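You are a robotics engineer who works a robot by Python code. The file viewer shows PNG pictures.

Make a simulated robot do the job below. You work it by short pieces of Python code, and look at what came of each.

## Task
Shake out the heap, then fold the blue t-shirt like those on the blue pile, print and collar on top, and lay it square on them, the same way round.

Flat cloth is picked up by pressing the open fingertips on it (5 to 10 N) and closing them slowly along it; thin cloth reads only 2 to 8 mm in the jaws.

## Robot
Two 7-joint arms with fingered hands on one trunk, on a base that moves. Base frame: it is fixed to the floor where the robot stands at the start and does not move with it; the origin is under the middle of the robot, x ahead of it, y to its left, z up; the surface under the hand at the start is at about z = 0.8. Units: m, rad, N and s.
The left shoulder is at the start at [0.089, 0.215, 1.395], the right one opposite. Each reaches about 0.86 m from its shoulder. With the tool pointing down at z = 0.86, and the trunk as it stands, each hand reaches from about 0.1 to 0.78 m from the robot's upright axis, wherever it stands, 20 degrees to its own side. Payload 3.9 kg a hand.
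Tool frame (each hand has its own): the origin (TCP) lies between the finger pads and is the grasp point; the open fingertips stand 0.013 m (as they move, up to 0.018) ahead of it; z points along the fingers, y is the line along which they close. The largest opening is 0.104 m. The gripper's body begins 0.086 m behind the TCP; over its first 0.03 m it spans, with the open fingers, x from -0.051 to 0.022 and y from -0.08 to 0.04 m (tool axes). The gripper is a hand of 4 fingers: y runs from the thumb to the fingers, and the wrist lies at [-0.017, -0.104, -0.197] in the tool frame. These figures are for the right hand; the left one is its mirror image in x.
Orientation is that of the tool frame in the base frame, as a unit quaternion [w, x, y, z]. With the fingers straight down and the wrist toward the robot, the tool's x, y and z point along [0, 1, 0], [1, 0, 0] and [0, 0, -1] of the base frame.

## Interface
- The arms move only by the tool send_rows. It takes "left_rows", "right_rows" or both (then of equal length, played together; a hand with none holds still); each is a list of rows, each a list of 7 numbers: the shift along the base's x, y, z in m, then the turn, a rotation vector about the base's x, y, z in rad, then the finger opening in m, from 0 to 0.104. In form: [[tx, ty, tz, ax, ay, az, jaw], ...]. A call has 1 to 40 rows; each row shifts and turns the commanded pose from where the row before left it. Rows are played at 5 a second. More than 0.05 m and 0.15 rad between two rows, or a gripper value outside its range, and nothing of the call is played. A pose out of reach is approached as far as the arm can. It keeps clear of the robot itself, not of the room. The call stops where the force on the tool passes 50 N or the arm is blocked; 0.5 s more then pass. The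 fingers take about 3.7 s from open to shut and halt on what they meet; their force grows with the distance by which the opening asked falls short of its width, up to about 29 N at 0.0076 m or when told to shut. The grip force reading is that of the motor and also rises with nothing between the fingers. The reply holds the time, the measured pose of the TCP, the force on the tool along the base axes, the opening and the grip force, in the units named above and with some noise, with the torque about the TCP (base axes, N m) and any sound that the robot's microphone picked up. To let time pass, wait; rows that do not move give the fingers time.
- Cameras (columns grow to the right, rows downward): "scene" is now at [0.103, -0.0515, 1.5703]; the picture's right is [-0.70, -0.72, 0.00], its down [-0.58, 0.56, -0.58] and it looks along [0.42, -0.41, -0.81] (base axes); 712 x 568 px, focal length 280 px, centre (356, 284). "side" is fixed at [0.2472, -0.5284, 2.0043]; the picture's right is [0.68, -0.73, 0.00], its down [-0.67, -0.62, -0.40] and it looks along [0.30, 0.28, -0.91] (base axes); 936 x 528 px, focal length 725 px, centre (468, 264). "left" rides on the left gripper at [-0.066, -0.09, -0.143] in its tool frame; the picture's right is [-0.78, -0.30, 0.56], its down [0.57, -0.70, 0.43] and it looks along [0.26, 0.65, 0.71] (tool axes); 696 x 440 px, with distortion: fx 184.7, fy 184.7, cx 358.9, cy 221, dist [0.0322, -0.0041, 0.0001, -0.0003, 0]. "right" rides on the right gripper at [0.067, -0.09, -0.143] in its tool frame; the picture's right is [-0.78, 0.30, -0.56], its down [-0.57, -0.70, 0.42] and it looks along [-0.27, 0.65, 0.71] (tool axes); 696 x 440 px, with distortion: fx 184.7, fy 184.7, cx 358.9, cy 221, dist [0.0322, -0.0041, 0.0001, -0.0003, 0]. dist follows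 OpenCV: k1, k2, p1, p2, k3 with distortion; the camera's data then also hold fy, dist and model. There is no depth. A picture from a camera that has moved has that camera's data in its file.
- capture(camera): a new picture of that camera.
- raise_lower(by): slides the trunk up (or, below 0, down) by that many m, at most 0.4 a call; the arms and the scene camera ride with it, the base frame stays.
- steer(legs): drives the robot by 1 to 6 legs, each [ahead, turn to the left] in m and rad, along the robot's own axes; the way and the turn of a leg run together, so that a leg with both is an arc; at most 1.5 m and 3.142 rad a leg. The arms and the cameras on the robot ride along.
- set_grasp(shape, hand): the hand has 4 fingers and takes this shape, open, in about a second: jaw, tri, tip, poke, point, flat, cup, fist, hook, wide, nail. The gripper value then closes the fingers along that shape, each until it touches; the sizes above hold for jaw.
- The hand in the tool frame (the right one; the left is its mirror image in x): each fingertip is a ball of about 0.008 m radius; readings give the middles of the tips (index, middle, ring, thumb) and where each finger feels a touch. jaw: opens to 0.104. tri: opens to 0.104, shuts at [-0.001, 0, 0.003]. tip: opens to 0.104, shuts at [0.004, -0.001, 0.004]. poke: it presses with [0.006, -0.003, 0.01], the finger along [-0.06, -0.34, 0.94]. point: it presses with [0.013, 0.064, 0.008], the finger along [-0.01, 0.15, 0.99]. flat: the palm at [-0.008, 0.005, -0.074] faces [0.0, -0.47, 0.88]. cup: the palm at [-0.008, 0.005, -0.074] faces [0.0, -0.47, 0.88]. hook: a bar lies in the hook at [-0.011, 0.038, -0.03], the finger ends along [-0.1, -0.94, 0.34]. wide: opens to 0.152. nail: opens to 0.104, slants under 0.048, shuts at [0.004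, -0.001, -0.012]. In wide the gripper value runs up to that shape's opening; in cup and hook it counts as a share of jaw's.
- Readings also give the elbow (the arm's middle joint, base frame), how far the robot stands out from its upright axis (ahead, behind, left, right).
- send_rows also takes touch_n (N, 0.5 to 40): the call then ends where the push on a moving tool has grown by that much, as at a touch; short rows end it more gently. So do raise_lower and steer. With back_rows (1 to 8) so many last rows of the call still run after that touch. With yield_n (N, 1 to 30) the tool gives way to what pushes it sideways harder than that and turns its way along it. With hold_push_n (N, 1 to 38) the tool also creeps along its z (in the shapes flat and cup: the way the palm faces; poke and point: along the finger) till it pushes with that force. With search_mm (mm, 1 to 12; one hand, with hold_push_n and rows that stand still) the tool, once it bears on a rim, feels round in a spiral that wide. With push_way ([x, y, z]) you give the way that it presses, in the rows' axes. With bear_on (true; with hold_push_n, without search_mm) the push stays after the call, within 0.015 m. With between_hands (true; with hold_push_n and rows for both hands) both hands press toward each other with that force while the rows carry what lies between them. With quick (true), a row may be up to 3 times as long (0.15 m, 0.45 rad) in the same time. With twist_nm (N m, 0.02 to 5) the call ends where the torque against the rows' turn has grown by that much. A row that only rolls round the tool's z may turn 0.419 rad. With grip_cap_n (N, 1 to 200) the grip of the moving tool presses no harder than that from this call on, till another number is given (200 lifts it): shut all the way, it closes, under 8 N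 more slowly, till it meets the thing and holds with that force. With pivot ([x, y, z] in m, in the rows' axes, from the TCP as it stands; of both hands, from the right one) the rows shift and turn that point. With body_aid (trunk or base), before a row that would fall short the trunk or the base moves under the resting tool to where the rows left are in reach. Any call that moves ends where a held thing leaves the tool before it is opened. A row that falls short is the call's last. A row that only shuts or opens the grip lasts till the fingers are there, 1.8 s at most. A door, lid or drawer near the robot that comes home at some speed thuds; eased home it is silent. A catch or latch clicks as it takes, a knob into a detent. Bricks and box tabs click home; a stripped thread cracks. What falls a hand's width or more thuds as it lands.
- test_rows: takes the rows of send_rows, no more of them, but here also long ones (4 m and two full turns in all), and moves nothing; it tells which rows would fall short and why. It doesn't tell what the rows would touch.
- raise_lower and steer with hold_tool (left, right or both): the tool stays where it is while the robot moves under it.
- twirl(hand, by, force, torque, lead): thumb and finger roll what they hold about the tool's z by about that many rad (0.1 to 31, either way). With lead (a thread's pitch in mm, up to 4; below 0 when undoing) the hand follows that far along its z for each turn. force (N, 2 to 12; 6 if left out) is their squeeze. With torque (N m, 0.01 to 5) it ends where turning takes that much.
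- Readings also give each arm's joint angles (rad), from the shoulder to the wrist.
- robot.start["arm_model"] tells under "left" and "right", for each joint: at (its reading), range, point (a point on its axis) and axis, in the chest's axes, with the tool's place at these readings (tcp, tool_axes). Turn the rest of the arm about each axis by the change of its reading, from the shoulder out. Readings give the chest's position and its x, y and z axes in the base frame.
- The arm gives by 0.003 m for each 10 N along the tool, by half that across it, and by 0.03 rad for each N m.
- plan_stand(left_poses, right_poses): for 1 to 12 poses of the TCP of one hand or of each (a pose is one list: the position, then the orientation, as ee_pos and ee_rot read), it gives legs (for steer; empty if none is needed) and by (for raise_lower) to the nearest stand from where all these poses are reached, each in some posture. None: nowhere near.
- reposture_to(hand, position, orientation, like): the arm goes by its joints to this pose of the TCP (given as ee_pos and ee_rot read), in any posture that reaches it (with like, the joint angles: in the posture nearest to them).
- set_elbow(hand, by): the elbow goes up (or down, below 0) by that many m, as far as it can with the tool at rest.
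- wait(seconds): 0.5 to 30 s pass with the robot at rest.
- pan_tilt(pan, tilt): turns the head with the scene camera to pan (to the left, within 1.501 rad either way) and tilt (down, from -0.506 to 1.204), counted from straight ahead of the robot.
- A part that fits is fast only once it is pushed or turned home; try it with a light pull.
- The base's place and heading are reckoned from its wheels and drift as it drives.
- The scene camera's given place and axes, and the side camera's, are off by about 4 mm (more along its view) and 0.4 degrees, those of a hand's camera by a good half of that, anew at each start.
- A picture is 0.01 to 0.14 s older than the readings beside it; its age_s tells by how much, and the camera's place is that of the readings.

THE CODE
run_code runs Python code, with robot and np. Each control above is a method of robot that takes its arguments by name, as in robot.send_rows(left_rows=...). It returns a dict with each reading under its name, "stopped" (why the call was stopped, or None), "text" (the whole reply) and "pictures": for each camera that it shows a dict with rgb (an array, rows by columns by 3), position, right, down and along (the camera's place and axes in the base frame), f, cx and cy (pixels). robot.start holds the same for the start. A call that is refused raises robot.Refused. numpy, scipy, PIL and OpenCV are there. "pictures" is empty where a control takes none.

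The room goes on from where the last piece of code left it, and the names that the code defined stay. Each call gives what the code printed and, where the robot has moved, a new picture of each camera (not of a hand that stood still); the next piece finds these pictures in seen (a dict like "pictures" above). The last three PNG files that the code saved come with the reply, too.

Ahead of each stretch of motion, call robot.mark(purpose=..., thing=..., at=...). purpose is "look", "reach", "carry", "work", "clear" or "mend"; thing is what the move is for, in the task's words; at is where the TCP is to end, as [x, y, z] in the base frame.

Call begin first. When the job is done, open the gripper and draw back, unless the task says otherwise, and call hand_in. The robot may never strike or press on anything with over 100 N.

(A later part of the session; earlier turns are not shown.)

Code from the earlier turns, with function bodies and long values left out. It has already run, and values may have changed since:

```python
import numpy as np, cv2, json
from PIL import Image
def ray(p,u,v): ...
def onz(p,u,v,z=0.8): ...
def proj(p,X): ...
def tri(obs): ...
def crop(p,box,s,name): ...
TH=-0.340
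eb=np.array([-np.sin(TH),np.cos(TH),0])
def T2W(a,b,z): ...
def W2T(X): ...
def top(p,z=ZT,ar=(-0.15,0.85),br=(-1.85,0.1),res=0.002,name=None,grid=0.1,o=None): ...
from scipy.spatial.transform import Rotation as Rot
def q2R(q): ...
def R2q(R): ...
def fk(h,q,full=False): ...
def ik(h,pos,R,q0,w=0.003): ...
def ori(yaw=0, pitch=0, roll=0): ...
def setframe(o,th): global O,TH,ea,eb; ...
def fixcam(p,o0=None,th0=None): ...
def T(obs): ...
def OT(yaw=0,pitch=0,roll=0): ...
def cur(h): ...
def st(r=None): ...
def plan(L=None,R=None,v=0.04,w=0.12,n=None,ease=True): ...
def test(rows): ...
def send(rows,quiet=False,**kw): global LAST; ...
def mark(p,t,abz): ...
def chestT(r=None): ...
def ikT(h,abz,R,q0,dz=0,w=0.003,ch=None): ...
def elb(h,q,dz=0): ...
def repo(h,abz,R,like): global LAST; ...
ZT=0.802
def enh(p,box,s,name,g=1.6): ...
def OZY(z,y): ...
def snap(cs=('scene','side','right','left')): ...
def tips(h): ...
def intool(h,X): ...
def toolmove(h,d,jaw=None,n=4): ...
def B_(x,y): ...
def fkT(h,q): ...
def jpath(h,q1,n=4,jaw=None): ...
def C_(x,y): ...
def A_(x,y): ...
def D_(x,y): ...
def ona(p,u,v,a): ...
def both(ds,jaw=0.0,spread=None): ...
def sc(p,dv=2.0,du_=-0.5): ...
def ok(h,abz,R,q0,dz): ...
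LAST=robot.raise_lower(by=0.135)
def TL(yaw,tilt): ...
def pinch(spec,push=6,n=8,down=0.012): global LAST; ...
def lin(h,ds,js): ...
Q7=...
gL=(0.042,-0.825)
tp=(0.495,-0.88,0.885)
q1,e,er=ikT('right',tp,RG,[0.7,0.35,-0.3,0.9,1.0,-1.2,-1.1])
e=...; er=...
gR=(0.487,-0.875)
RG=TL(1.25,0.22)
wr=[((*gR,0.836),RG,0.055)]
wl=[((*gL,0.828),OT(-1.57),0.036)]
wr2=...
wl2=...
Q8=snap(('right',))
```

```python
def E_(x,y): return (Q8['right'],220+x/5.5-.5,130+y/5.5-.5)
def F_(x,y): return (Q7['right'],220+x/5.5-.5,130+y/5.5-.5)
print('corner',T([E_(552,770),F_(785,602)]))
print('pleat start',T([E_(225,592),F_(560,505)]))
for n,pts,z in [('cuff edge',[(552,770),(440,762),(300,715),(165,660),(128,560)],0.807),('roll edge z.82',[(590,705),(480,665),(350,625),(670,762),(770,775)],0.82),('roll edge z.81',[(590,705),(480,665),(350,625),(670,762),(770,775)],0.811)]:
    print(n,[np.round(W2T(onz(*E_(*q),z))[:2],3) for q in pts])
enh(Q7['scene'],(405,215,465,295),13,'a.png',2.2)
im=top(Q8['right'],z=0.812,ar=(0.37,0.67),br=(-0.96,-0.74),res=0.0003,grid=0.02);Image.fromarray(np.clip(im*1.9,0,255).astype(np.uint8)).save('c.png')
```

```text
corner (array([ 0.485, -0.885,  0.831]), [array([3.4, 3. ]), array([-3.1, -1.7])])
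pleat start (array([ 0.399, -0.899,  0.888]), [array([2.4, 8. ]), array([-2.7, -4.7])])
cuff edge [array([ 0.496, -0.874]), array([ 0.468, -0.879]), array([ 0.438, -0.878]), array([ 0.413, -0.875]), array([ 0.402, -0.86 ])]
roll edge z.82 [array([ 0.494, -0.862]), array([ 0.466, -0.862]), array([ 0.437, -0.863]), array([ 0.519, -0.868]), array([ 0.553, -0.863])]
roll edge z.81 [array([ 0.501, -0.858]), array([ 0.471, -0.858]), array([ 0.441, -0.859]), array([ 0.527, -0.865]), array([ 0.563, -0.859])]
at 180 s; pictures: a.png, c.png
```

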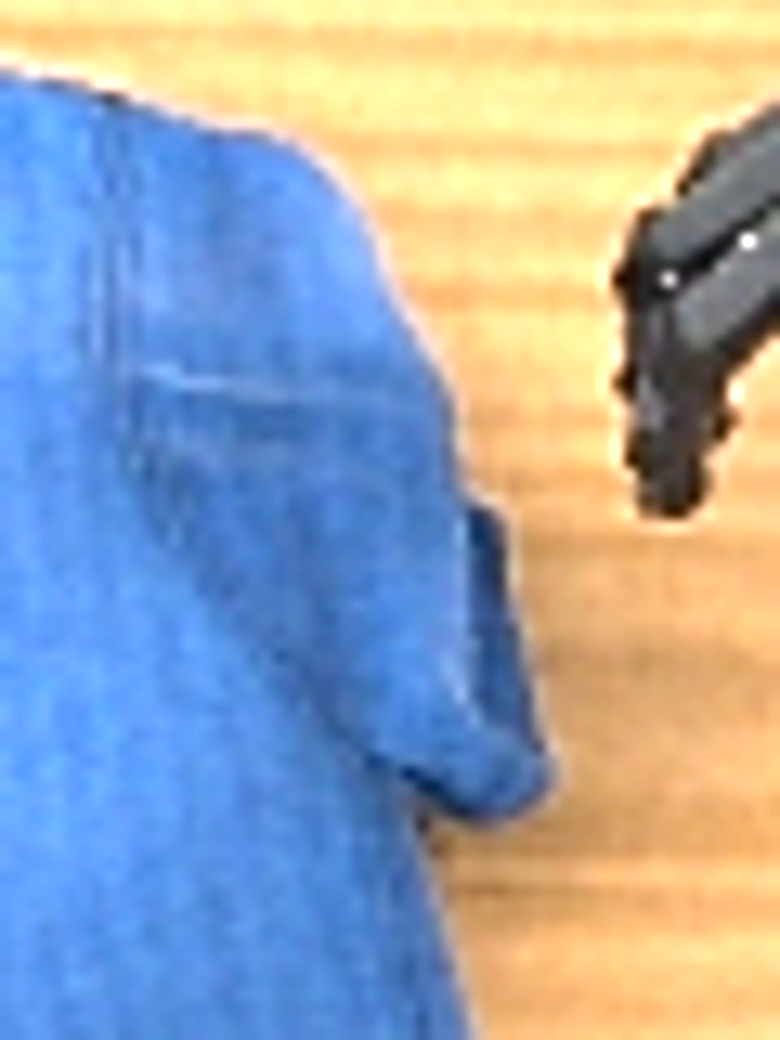

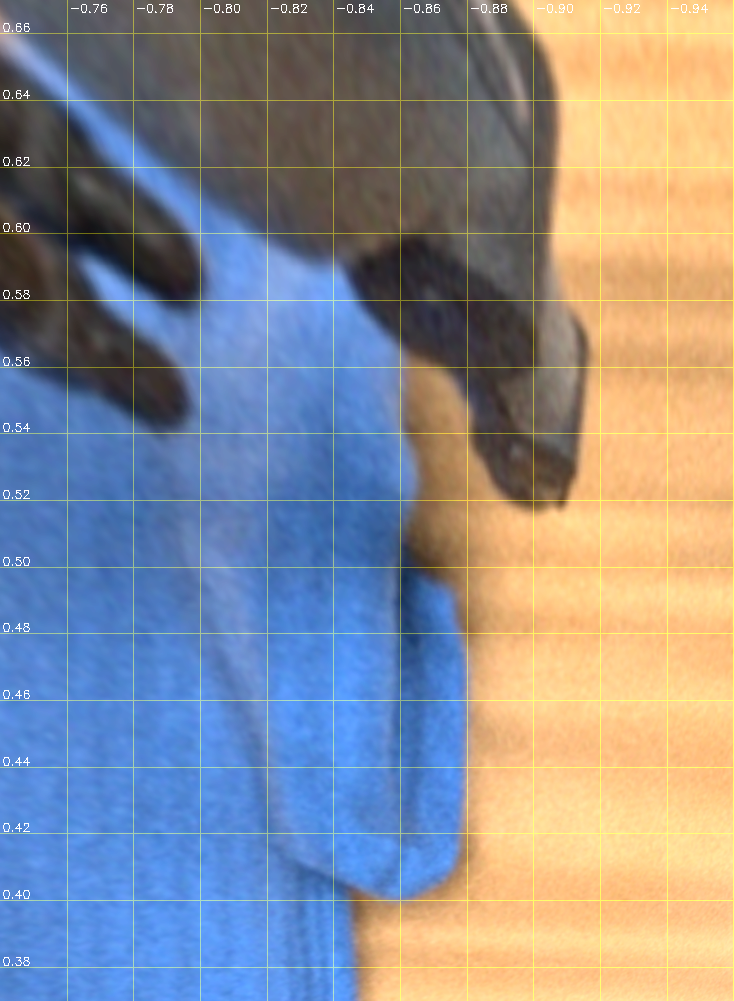

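```python
def tipsat(h,abz,R): return np.round(np.array([W2T(T2W(*abz)+R.apply(t)) for t in LAST[h+'_fingertips']]),4)
RD=Rot.from_rotvec(-0.24*eb)*OT(1.25,-0.08)
gD=(0.474,-0.904,0.832);print(tipsat('right',gD,RD))
rows=plan(R=[((0.476,-0.905,0.85),RD,0.058),(gD,RD,0.058)],v=0.015)
chk={'right_rows':rows['right_rows']+lin('right',[(0,0,-0.014)]+[(-0.001,-0.01,0)]*7,[0.058]*8)}
t=test(chk)
if 'every row' in t:
    mark('work','draw the right sleeve of the blue t-shirt out flat',(0.468,-0.97,0.818))
    send(rows,quiet=True)
    send({'right_rows':lin('right',[(0,0,-0.005),(0,0,-0.005)],[0.058]*2)},quiet=True)
    send({'right_rows':lin('right',[(0,0,0)]*4+[(-0.0005,-0.005,0)]+[(-0.001,-0.01,0)]*6,[0.058]*11)},hold_push_n=3.5)
    Q9=snap(('right','scene'));enh(Q9['right'],(220,130,420,330),5.5,'b.png',2.0)
    enh(Q9['scene'],(405,215,505,295),11,'a.png',2.0)
```

```text
[[ 0.4778 -0.8659  0.8246]
 [ 0.497  -0.8727  0.8307]
 [ 0.5165 -0.8794  0.8399]
 [ 0.4622 -0.9405  0.8302]]
test 14 every row is in reach
right fingertips at the last pose, as now bent (base frame): [[0.569, -1.121, 0.812], [0.585, -1.133, 0.817], [0.601, -1.146, 0.826], [0.53, -1.186, 0.816]]
t 185.1 stopped None chest [-0.209 -0.602  1.254] head -0.013
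  left [ 0.0553 -0.7998  0.8752] F [0.2, 0.5, 0.1] w 0.0378 g 0.1 q [0.387, 0.175, -1.276, 2.005, 0.461, -1.257, -0.038] elb [-0.01 -0.37  0.99]
  right [ 0.4666 -0.9679  0.8266] F [1.7, 2.0, 2.8] w 0.0589 g 0.0 q [0.738, 0.51, -0.019, 0.745, 1.105, -1.267, -1.597] elb [ 0.08 -0.94  1.1 ]
  > right joints allow a turn about the tool's z of: [1.222, -0.175]
at 185 s; pictures: scene, right, side, b.png, a.png
```

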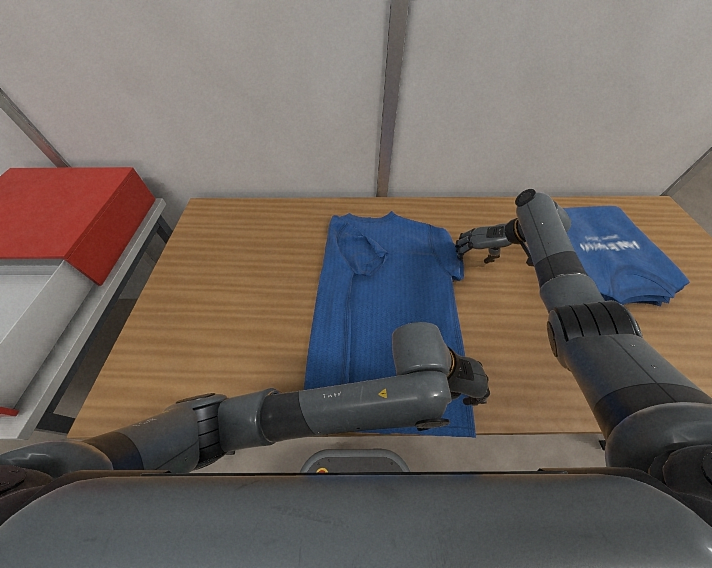

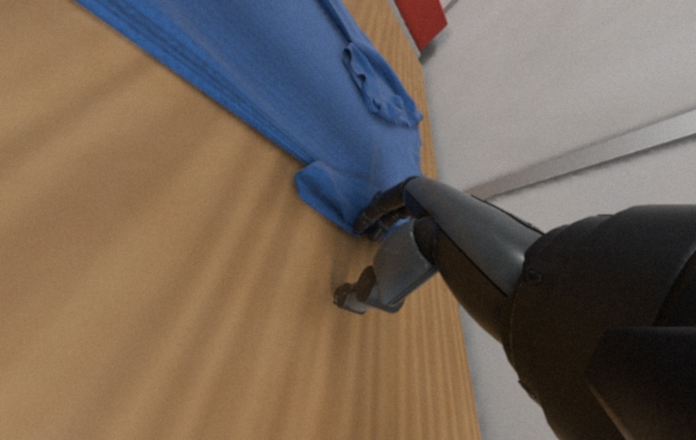

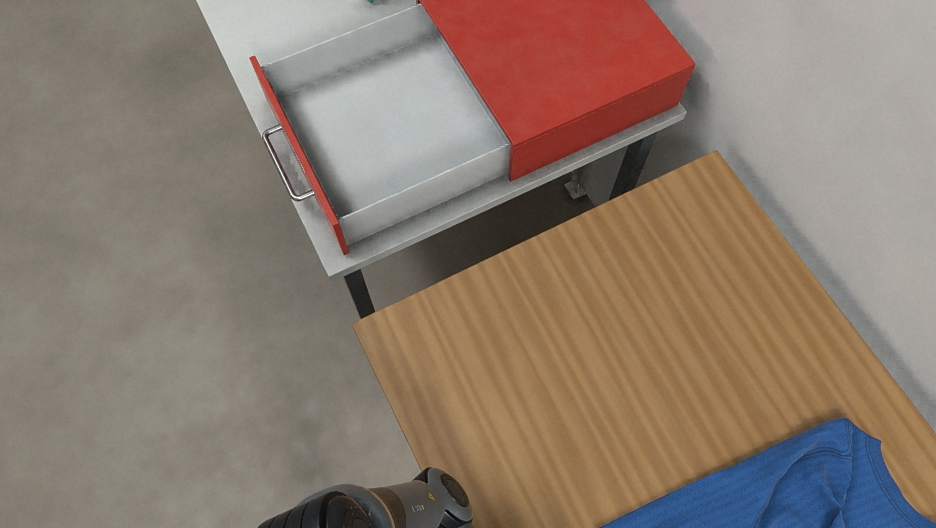

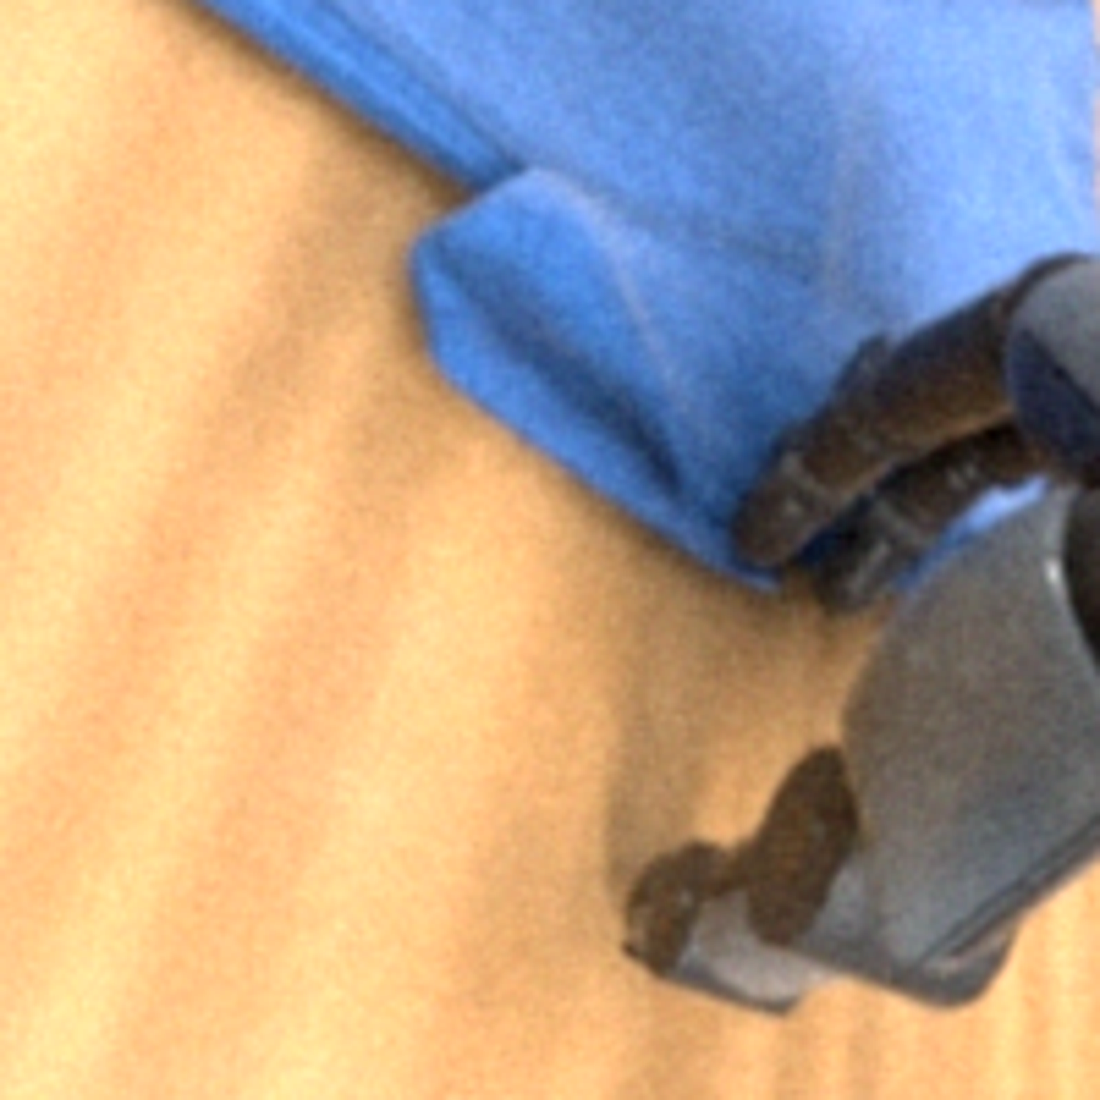

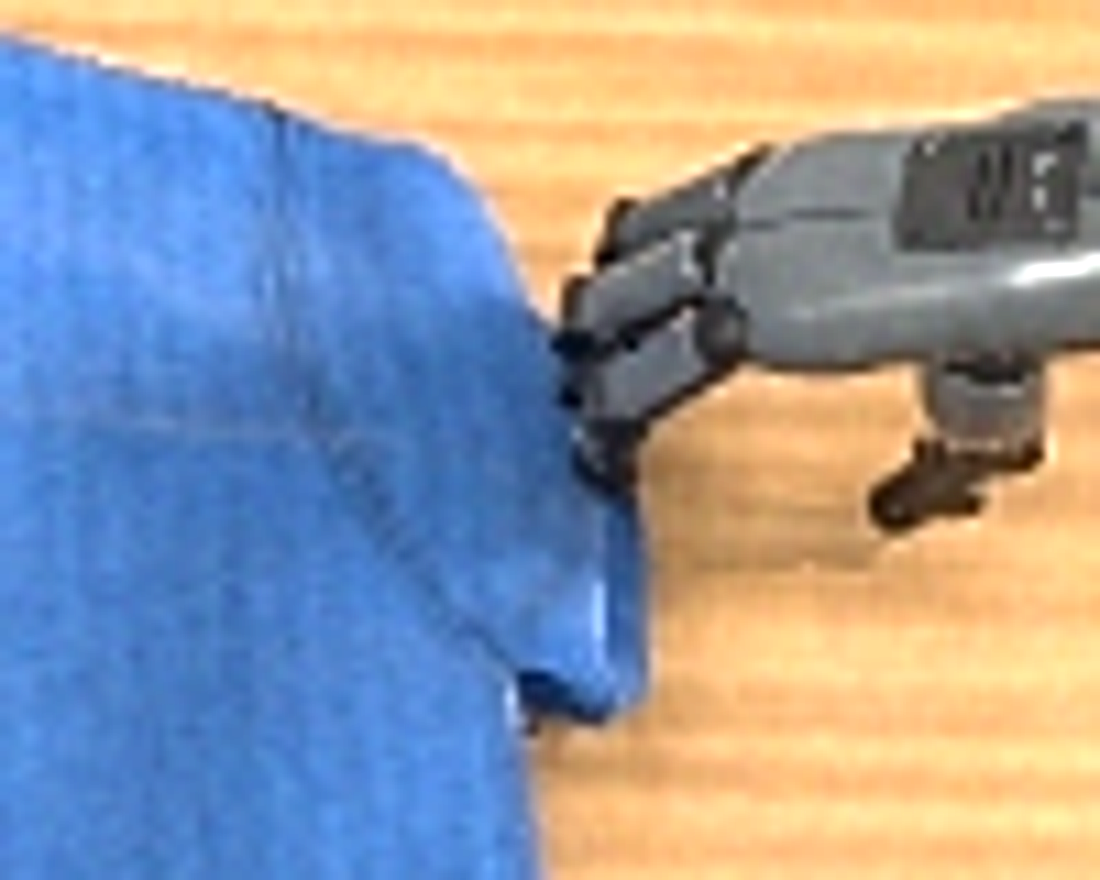

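```python
Q9=snap()
im=top(sc(Q9['scene']),z=ZT+0.007,ar=(-0.05,0.75),br=(-1.05,-0.4),res=0.0007,grid=0.05);Image.fromarray(np.clip(im*1.4,0,255).astype(np.uint8)).save('a.png')
im=top(Q9['left'],z=ZT+0.004,ar=(-0.05,0.25),br=(-0.95,-0.65),res=0.0004,grid=0.02);Image.fromarray(np.clip(im*1.4,0,255).astype(np.uint8)).save('b.png')
im=top(Q9['right'],z=0.812,ar=(0.2,0.6),br=(-1.0,-0.76),res=0.0004,grid=0.02);Image.fromarray(np.clip(im*1.8,0,255).astype(np.uint8)).save('c.png')
```

```text
at 185 s; pictures: a.png, b.png, c.png
```

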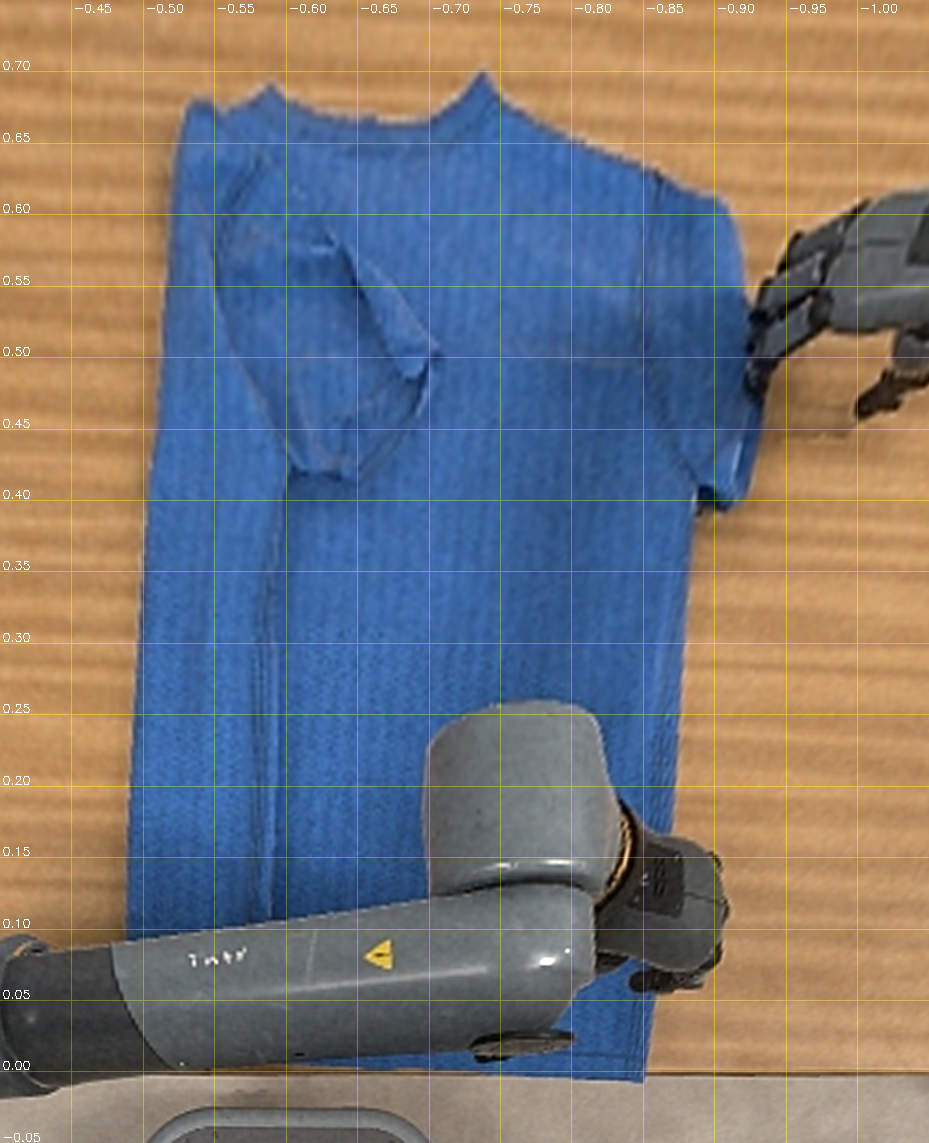

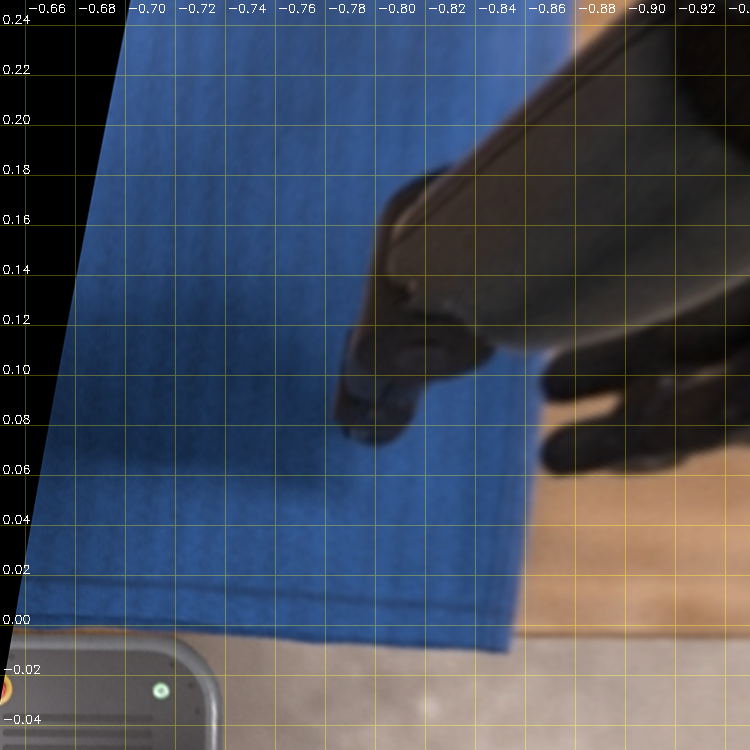

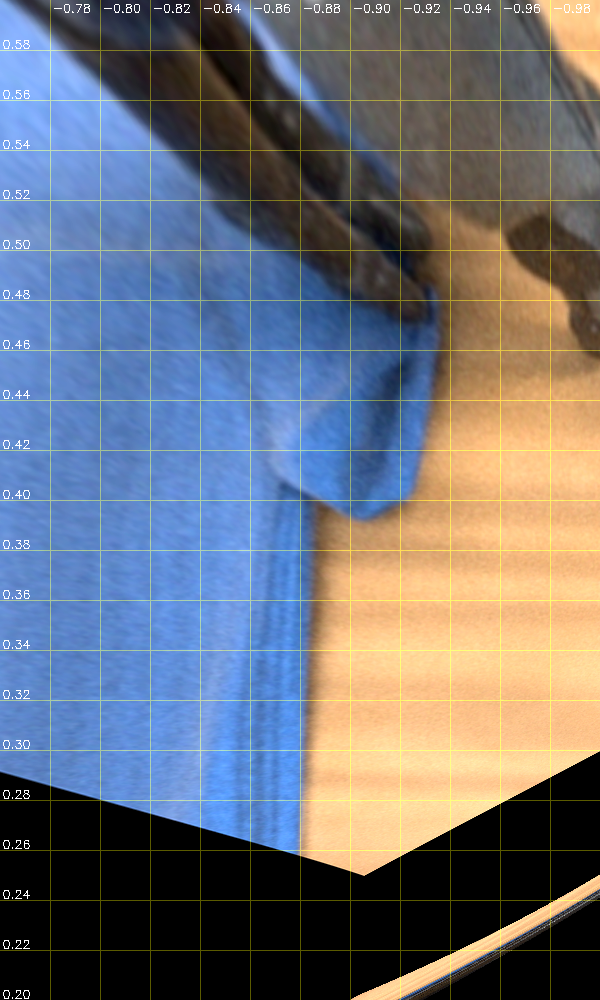

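```python
RG=TL(1.25,0.25);RLg=OT(-1.62)
gR=(0.478,-0.929);gL=(0.036,-0.830)
wr=[((0.468,-0.963,0.853),RD,0.056),((0.477,-0.933,0.853),RG,0.055),((*gR,0.834),RG,0.055)]
wl=[((0.048,-0.812,0.858),RLg,0.036),((0.038,-0.828,0.842),RLg,0.036),((*gL,0.828),RLg,0.036)]
wr2=wr+[((0.486,-0.905,0.817),RG,0),((0.492,-0.87,0.878),TL(1.35,0.27),0),((0.496,-0.785,0.905),TL(1.5,0.3),0),((0.496,-0.685,0.842),TL(1.6,0.36),0)]
wl2=wl+[((0.036,-0.81,0.815),RLg,0),((0.037,-0.797,0.838),RLg,0),((0.04,-0.76,0.852),RLg,0),((0.042,-0.714,0.826),RLg,0)]
t=test(plan(L=wl2,R=wr2,v=0.02))
if 'every row' in t:
    mark('reach','right sleeve and right hem corner of the blue t-shirt',(*gR,0.82))
    send(plan(L=wl,R=wr,v=0.016),quiet=True)
    pinch({'left':-0.019,'right':0.024},push=7,n=10,down=0.009)
    Q10=snap();enh(Q10['right'],(260,170,420,330),6,'b.png',2.0);enh(Q10['left'],(300,170,460,330),6,'a.png',1.8)
```

```text
test 21 every row is in reach
left fingertips at the last pose, as now bent (base frame): [[0.217, -0.793, 0.822], [0.236, -0.801, 0.822], [0.255, -0.808, 0.826], [0.245, -0.747, 0.823]]
right fingertips at the last pose, as now bent (base frame): [[0.678, -0.855, 0.833], [0.696, -0.861, 0.841], [0.715, -0.866, 0.852], [0.663, -0.929, 0.839]]
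t 191.8 stopped None chest [-0.211 -0.602  1.254] head -0.013
  left [ 0.036  -0.8127  0.8139] F [-0.2, -1.3, 6.4] w 0.0054 g 29.3 q [0.356, 0.164, -1.363, 1.852, 0.433, -1.082, -0.093] elb [-0.02 -0.37  0.98]
  right [ 0.4869 -0.9073  0.8251] F [-0.1, -0.7, 7.9] w 0.0081 g 28.9 q [0.775, 0.428, -0.028, 0.717, 1.114, -1.208, -1.585] elb [ 0.09 -0.92  1.1 ]
  > left_mean force: [-0.38, -1.38, 7.6]
  > right_mean force: [-0.08, -1.04, 7.76]
  > left joints allow a turn about the tool's z of: [1.571, -1.222]
  > right joints allow a turn about the tool's z of: [1.222, 0.0]
left [[-0.0074, 0.0104, 0.0037], [0.0111, 0.0107, 0.0033], [0.0303, 0.0053, 0.0004], [-0.0013, -0.0029, -0.0001]]
right [[0.0081, 0.0146, 0.0043], [-0.0114, 0.0127, 0.0034], [-0.0299, 0.0086, -0.0003], [0.0011, 0.0, -0.0015]]
at 192 s; pictures: scene, right, left, side, b.png, a.png
```

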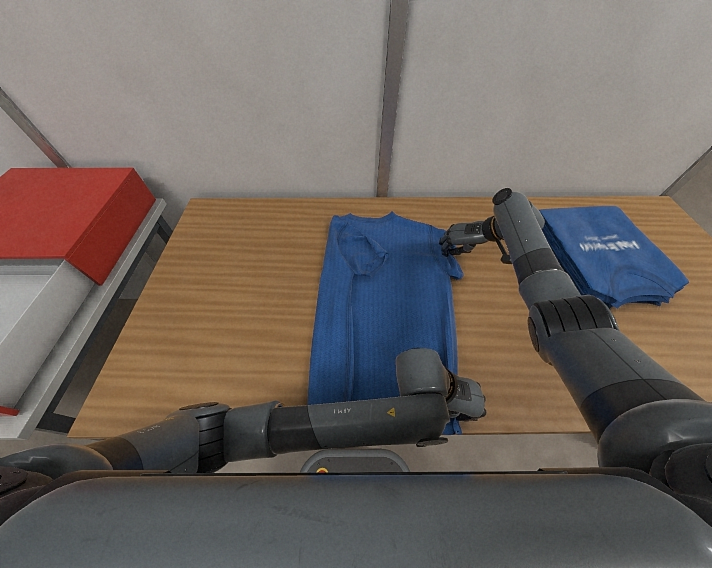

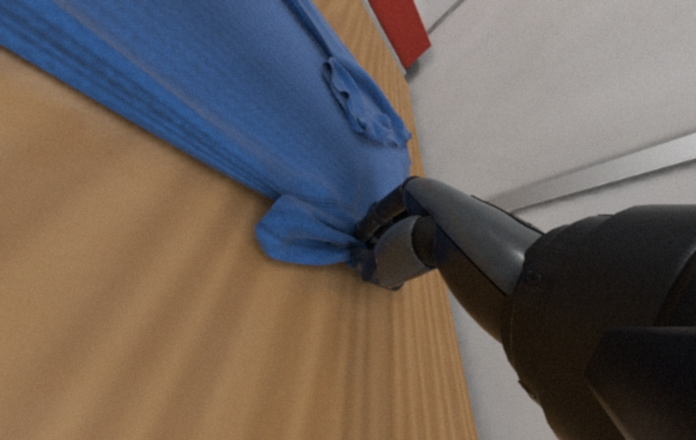

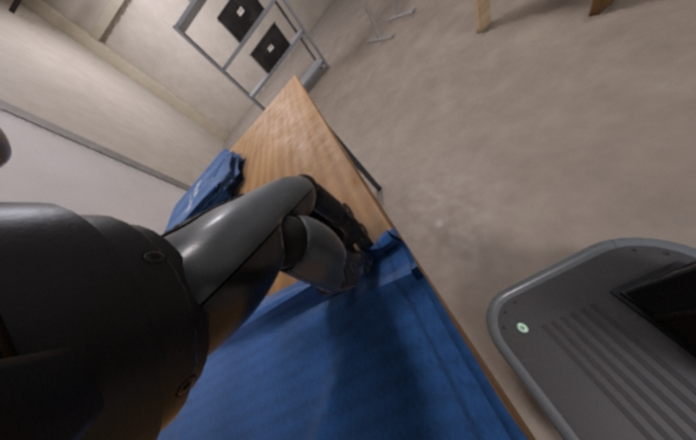

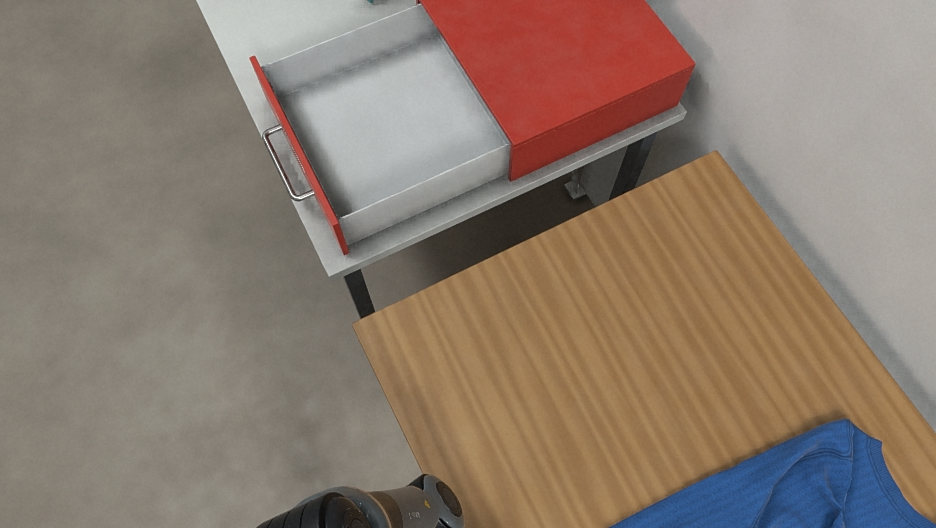

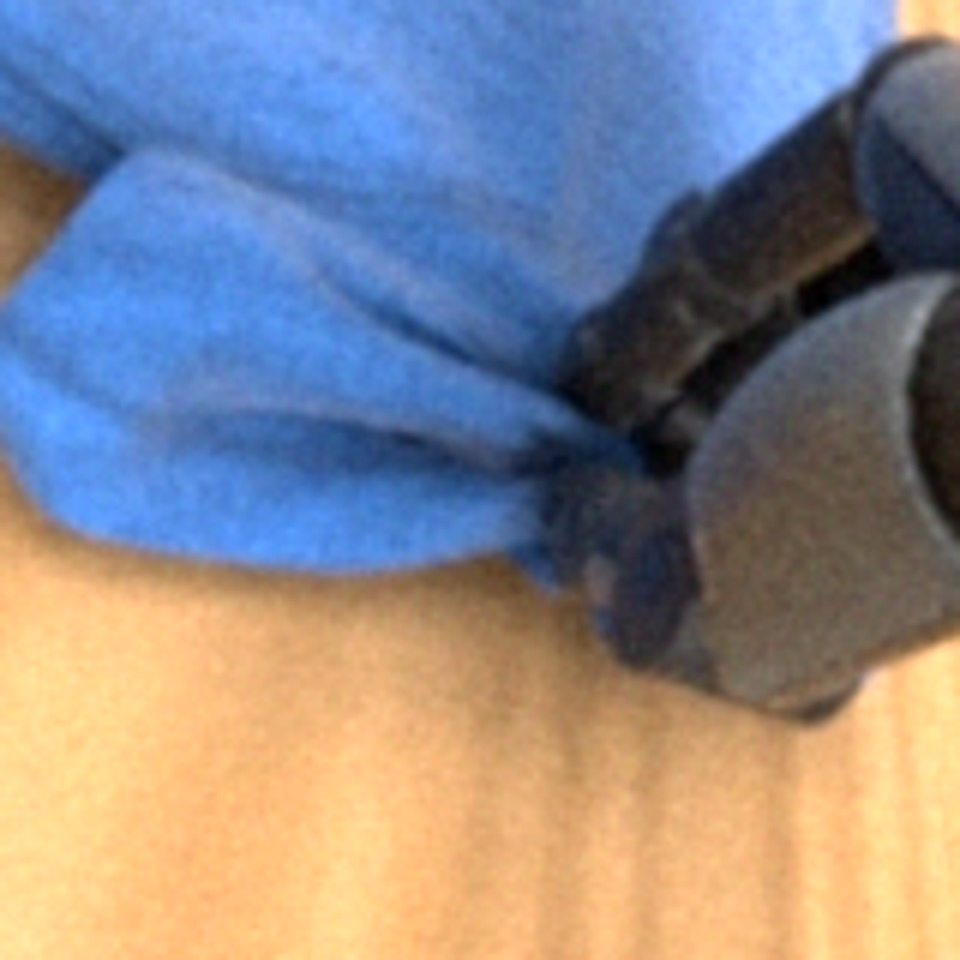

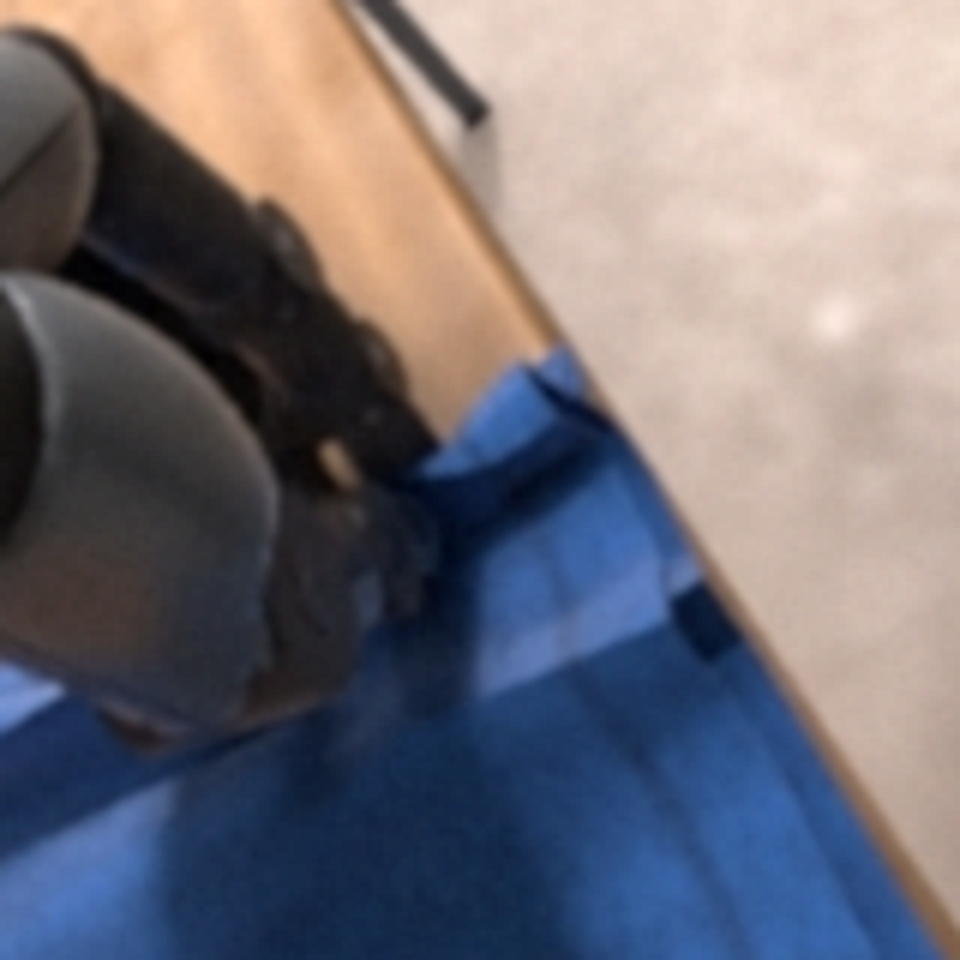

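```python
mark('work','fold the right side of the blue t-shirt in',(0.496,-0.685,0.842))
wr=[((0.49,-0.895,0.85),TL(1.28,0.25),0),((0.493,-0.86,0.885),TL(1.37,0.27),0),((0.496,-0.785,0.903),TL(1.5,0.3),0),((0.497,-0.73,0.88),TL(1.55,0.33),0),((0.497,-0.698,0.85),TL(1.6,0.35),0)]
wl=[((0.036,-0.809,0.828),RLg,0),((0.037,-0.798,0.841),RLg,0),((0.04,-0.768,0.852),RLg,0),((0.041,-0.742,0.845),RLg,0),((0.042,-0.727,0.831),RLg,0)]
send(plan(L=wl,R=wr,v=0.019))
Q11=snap()
im=top(sc(Q11['scene']),z=ZT+0.008,ar=(-0.05,0.75),br=(-1.0,-0.4),res=0.0007,grid=0.05);Image.fromarray(np.clip(im*1.4,0,255).astype(np.uint8)).save('a.png')
```

```text
t 195.4 stopped None chest [-0.209 -0.602  1.254] head -0.013
  left [ 0.0431 -0.7256  0.8267] F [0.4, 0.2, -0.2] w 0.0046 g 29.1 q [0.298, 0.438, -1.302, 2.129, 0.487, -1.117, -0.147] elb [-0.04 -0.29  1.  ]
  right [ 0.496  -0.6973  0.8445] F [1.4, 0.4, 0.2] w 0.0073 g 29.1 q [0.812, 0.216, -0.323, 0.913, 1.018, -1.159, -1.499] elb [ 0.1  -0.85  1.08]
  > left joints allow a turn about the tool's z of: [1.571, -1.745]
  > right joints allow a turn about the tool's z of: [1.222, -0.349]
at 196 s; pictures: scene, right, left, side, a.png
```

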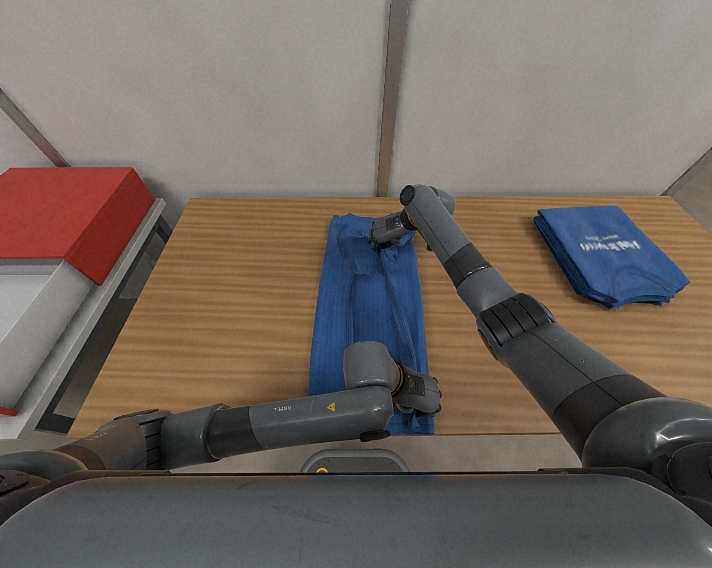

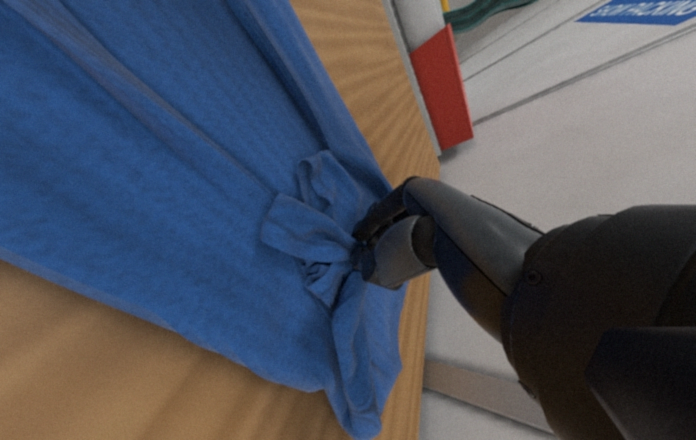

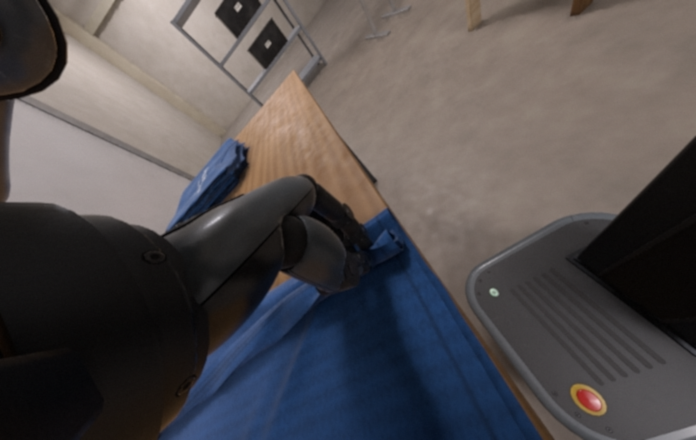

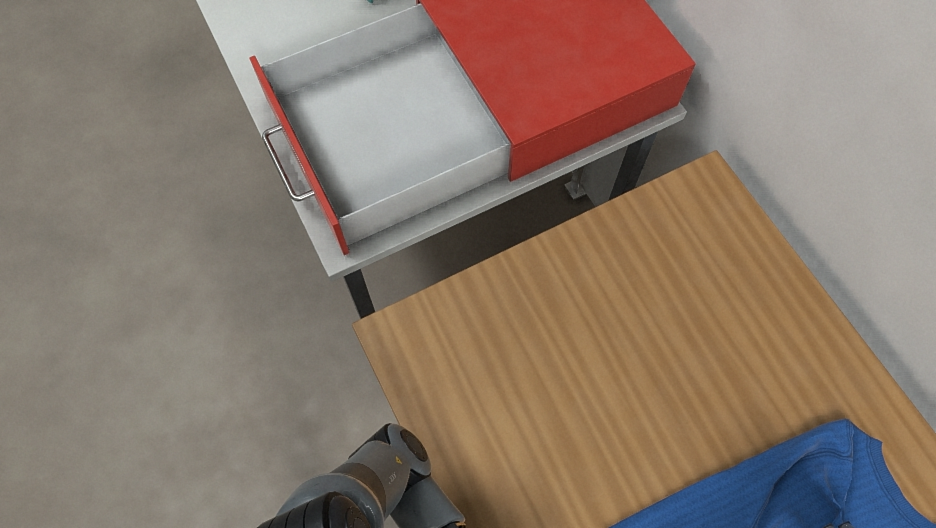

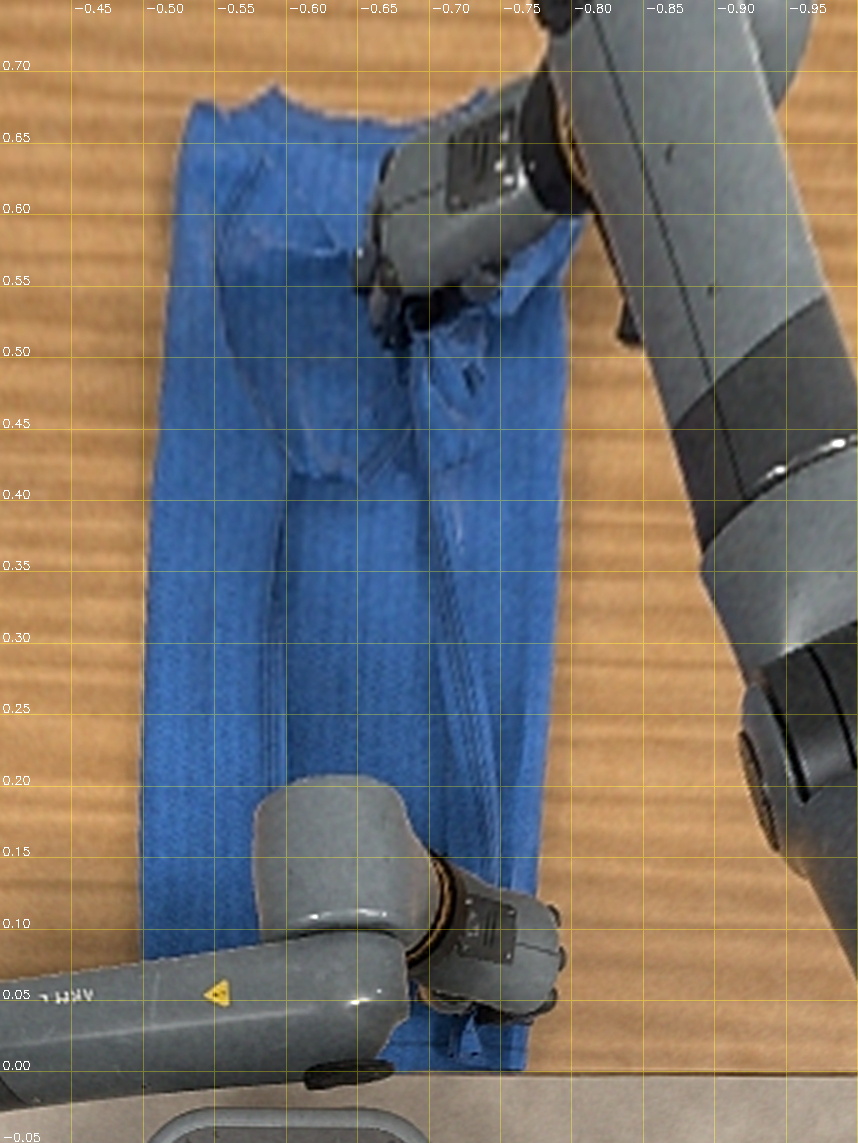

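```python
send(plan(L=[((0.043,-0.723,0.8255),None,0)],R=[((0.499,-0.677,0.842),None,0)],v=0.008,ease=False),quiet=True)
mark('clear','right flap of the blue t-shirt',(0.47,-0.68,0.93))
js=[0.012,0.02,0.028,0.035,0.04,0.04,0.04,0.04]
rows={'right_rows':lin('right',[(0,0.002,0),(0,0.003,0.001),(0,0.003,0.002),(0,0.003,0.004),(0,0.003,0.01),(0,0.003,0.018),(0,0,0.022),(0,0,0.022)],js),
      'left_rows':lin('left',[(0,0.004,0),(0,0.005,0),(0,0.007,0),(0,0.012,0.001),(0.002,0.016,0.003),(0.006,0.018,0.01),(0.016,0.02,0.018),(0.03,0.02,0.02)],js)}
t=test(rows)
send(rows,quiet=True)
wl=[((0.22,-0.54,0.91),OT(-1.3),0.05),((0.38,-0.38,0.95),OT(-0.7,0.15),0.06)]
wr=[((0.48,-0.80,0.955),TL(1.3,0.3),0.05),((0.44,-0.93,0.96),OT(0.7,0.15),0.06)]
rows=plan(L=wl,R=wr,v=0.036);t=test(rows)
if 'every row' in t: send(rows)
else: st()
Q12=snap()
im=top(sc(Q12['scene']),z=ZT+0.008,ar=(-0.05,0.75),br=(-1.0,-0.4),res=0.0007,grid=0.05);Image.fromarray(np.clip(im*1.4,0,255).astype(np.uint8)).save('a.png')
```

```text
test 8 every row is in reach
left fingertips at the last pose, as now bent (base frame): [[0.305, -0.709, 0.873], [0.324, -0.714, 0.874], [0.343, -0.716, 0.876], [0.318, -0.699, 0.877]]
right fingertips at the last pose, as now bent (base frame): [[0.683, -0.855, 0.915], [0.699, -0.862, 0.922], [0.714, -0.87, 0.932], [0.684, -0.869, 0.922]]
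test 13 every row is in reach
left fingertips at the last pose, as now bent (base frame): [[0.669, -0.594, 0.95], [0.686, -0.584, 0.95], [0.704, -0.572, 0.953], [0.648, -0.541, 0.943]]
right fingertips at the last pose, as now bent (base frame): [[0.564, -1.086, 0.961], [0.571, -1.105, 0.961], [0.578, -1.124, 0.965], [0.516, -1.114, 0.953]]
t 202.1 stopped None chest [-0.209 -0.602  1.254] head -0.013
  left [ 0.3796 -0.3798  0.9499] F [0.2, 0.6, -0.1] w 0.0586 g 0.1 q [0.304, 1.026, -0.431, 1.953, 1.11, -0.883, -0.061] elb [-0.03 -0.15  1.11]
  right [ 0.4388 -0.9295  0.9602] F [1.3, 0.3, -0.1] w 0.0626 g 0.0 q [0.445, 0.553, 0.073, 1.518, 1.023, -1.339, -0.62] elb [ 0.01 -0.97  1.05]
  > left joints allow a turn about the tool's z of: [3.142, -2.443]
  > right joints allow a turn about the tool's z of: [3.316, -1.222]
at 202 s; pictures: scene, right, left, side, a.png
```

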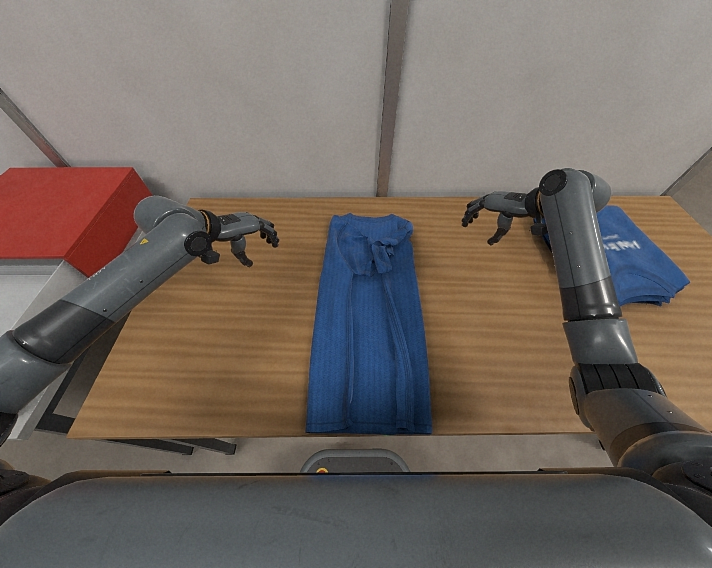

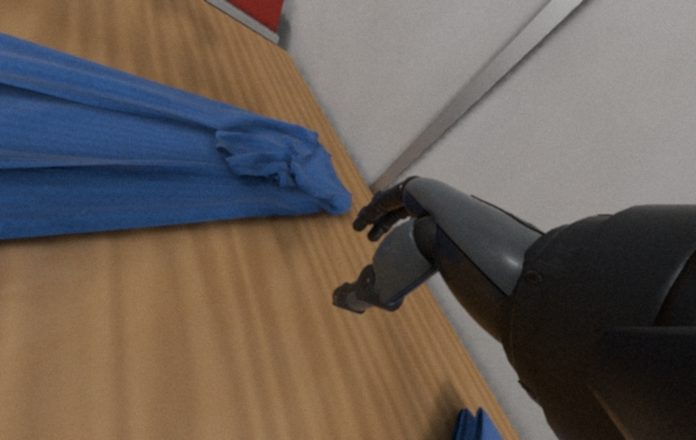

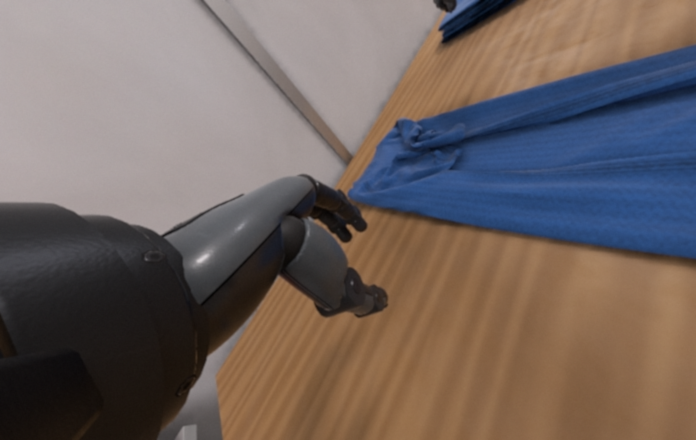

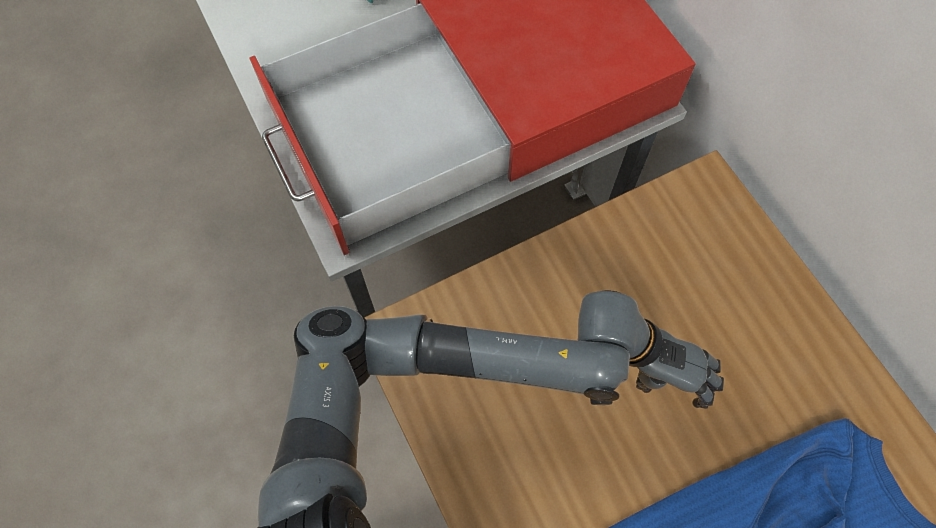

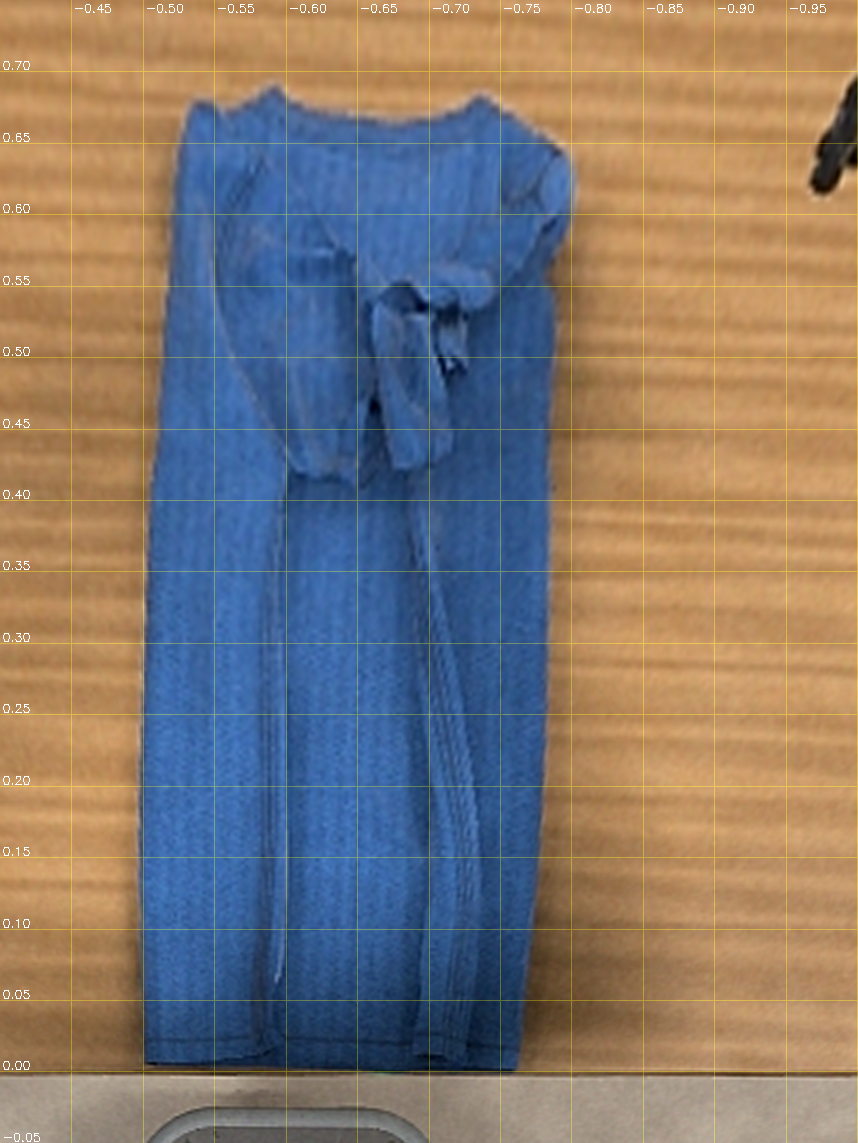

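```python
enh(Q12['right'],(200,100,370,230),7,'a.png',2.0)
enh(Q12['left'],(340,100,490,220),8,'b.png',1.9)
# average several scene frames for less grain
fr=[robot.capture(camera='scene')['pictures']['scene'] for _ in range(6)]
pa=dict(fr[0]);pa['rgb']=np.mean([f['rgb'] for f in fr],axis=0).round().astype(np.uint8)
enh(pa,(320,205,425,295),11,'c.png',2.0)
```

```text
at 202 s; pictures: a.png, b.png, c.png
```

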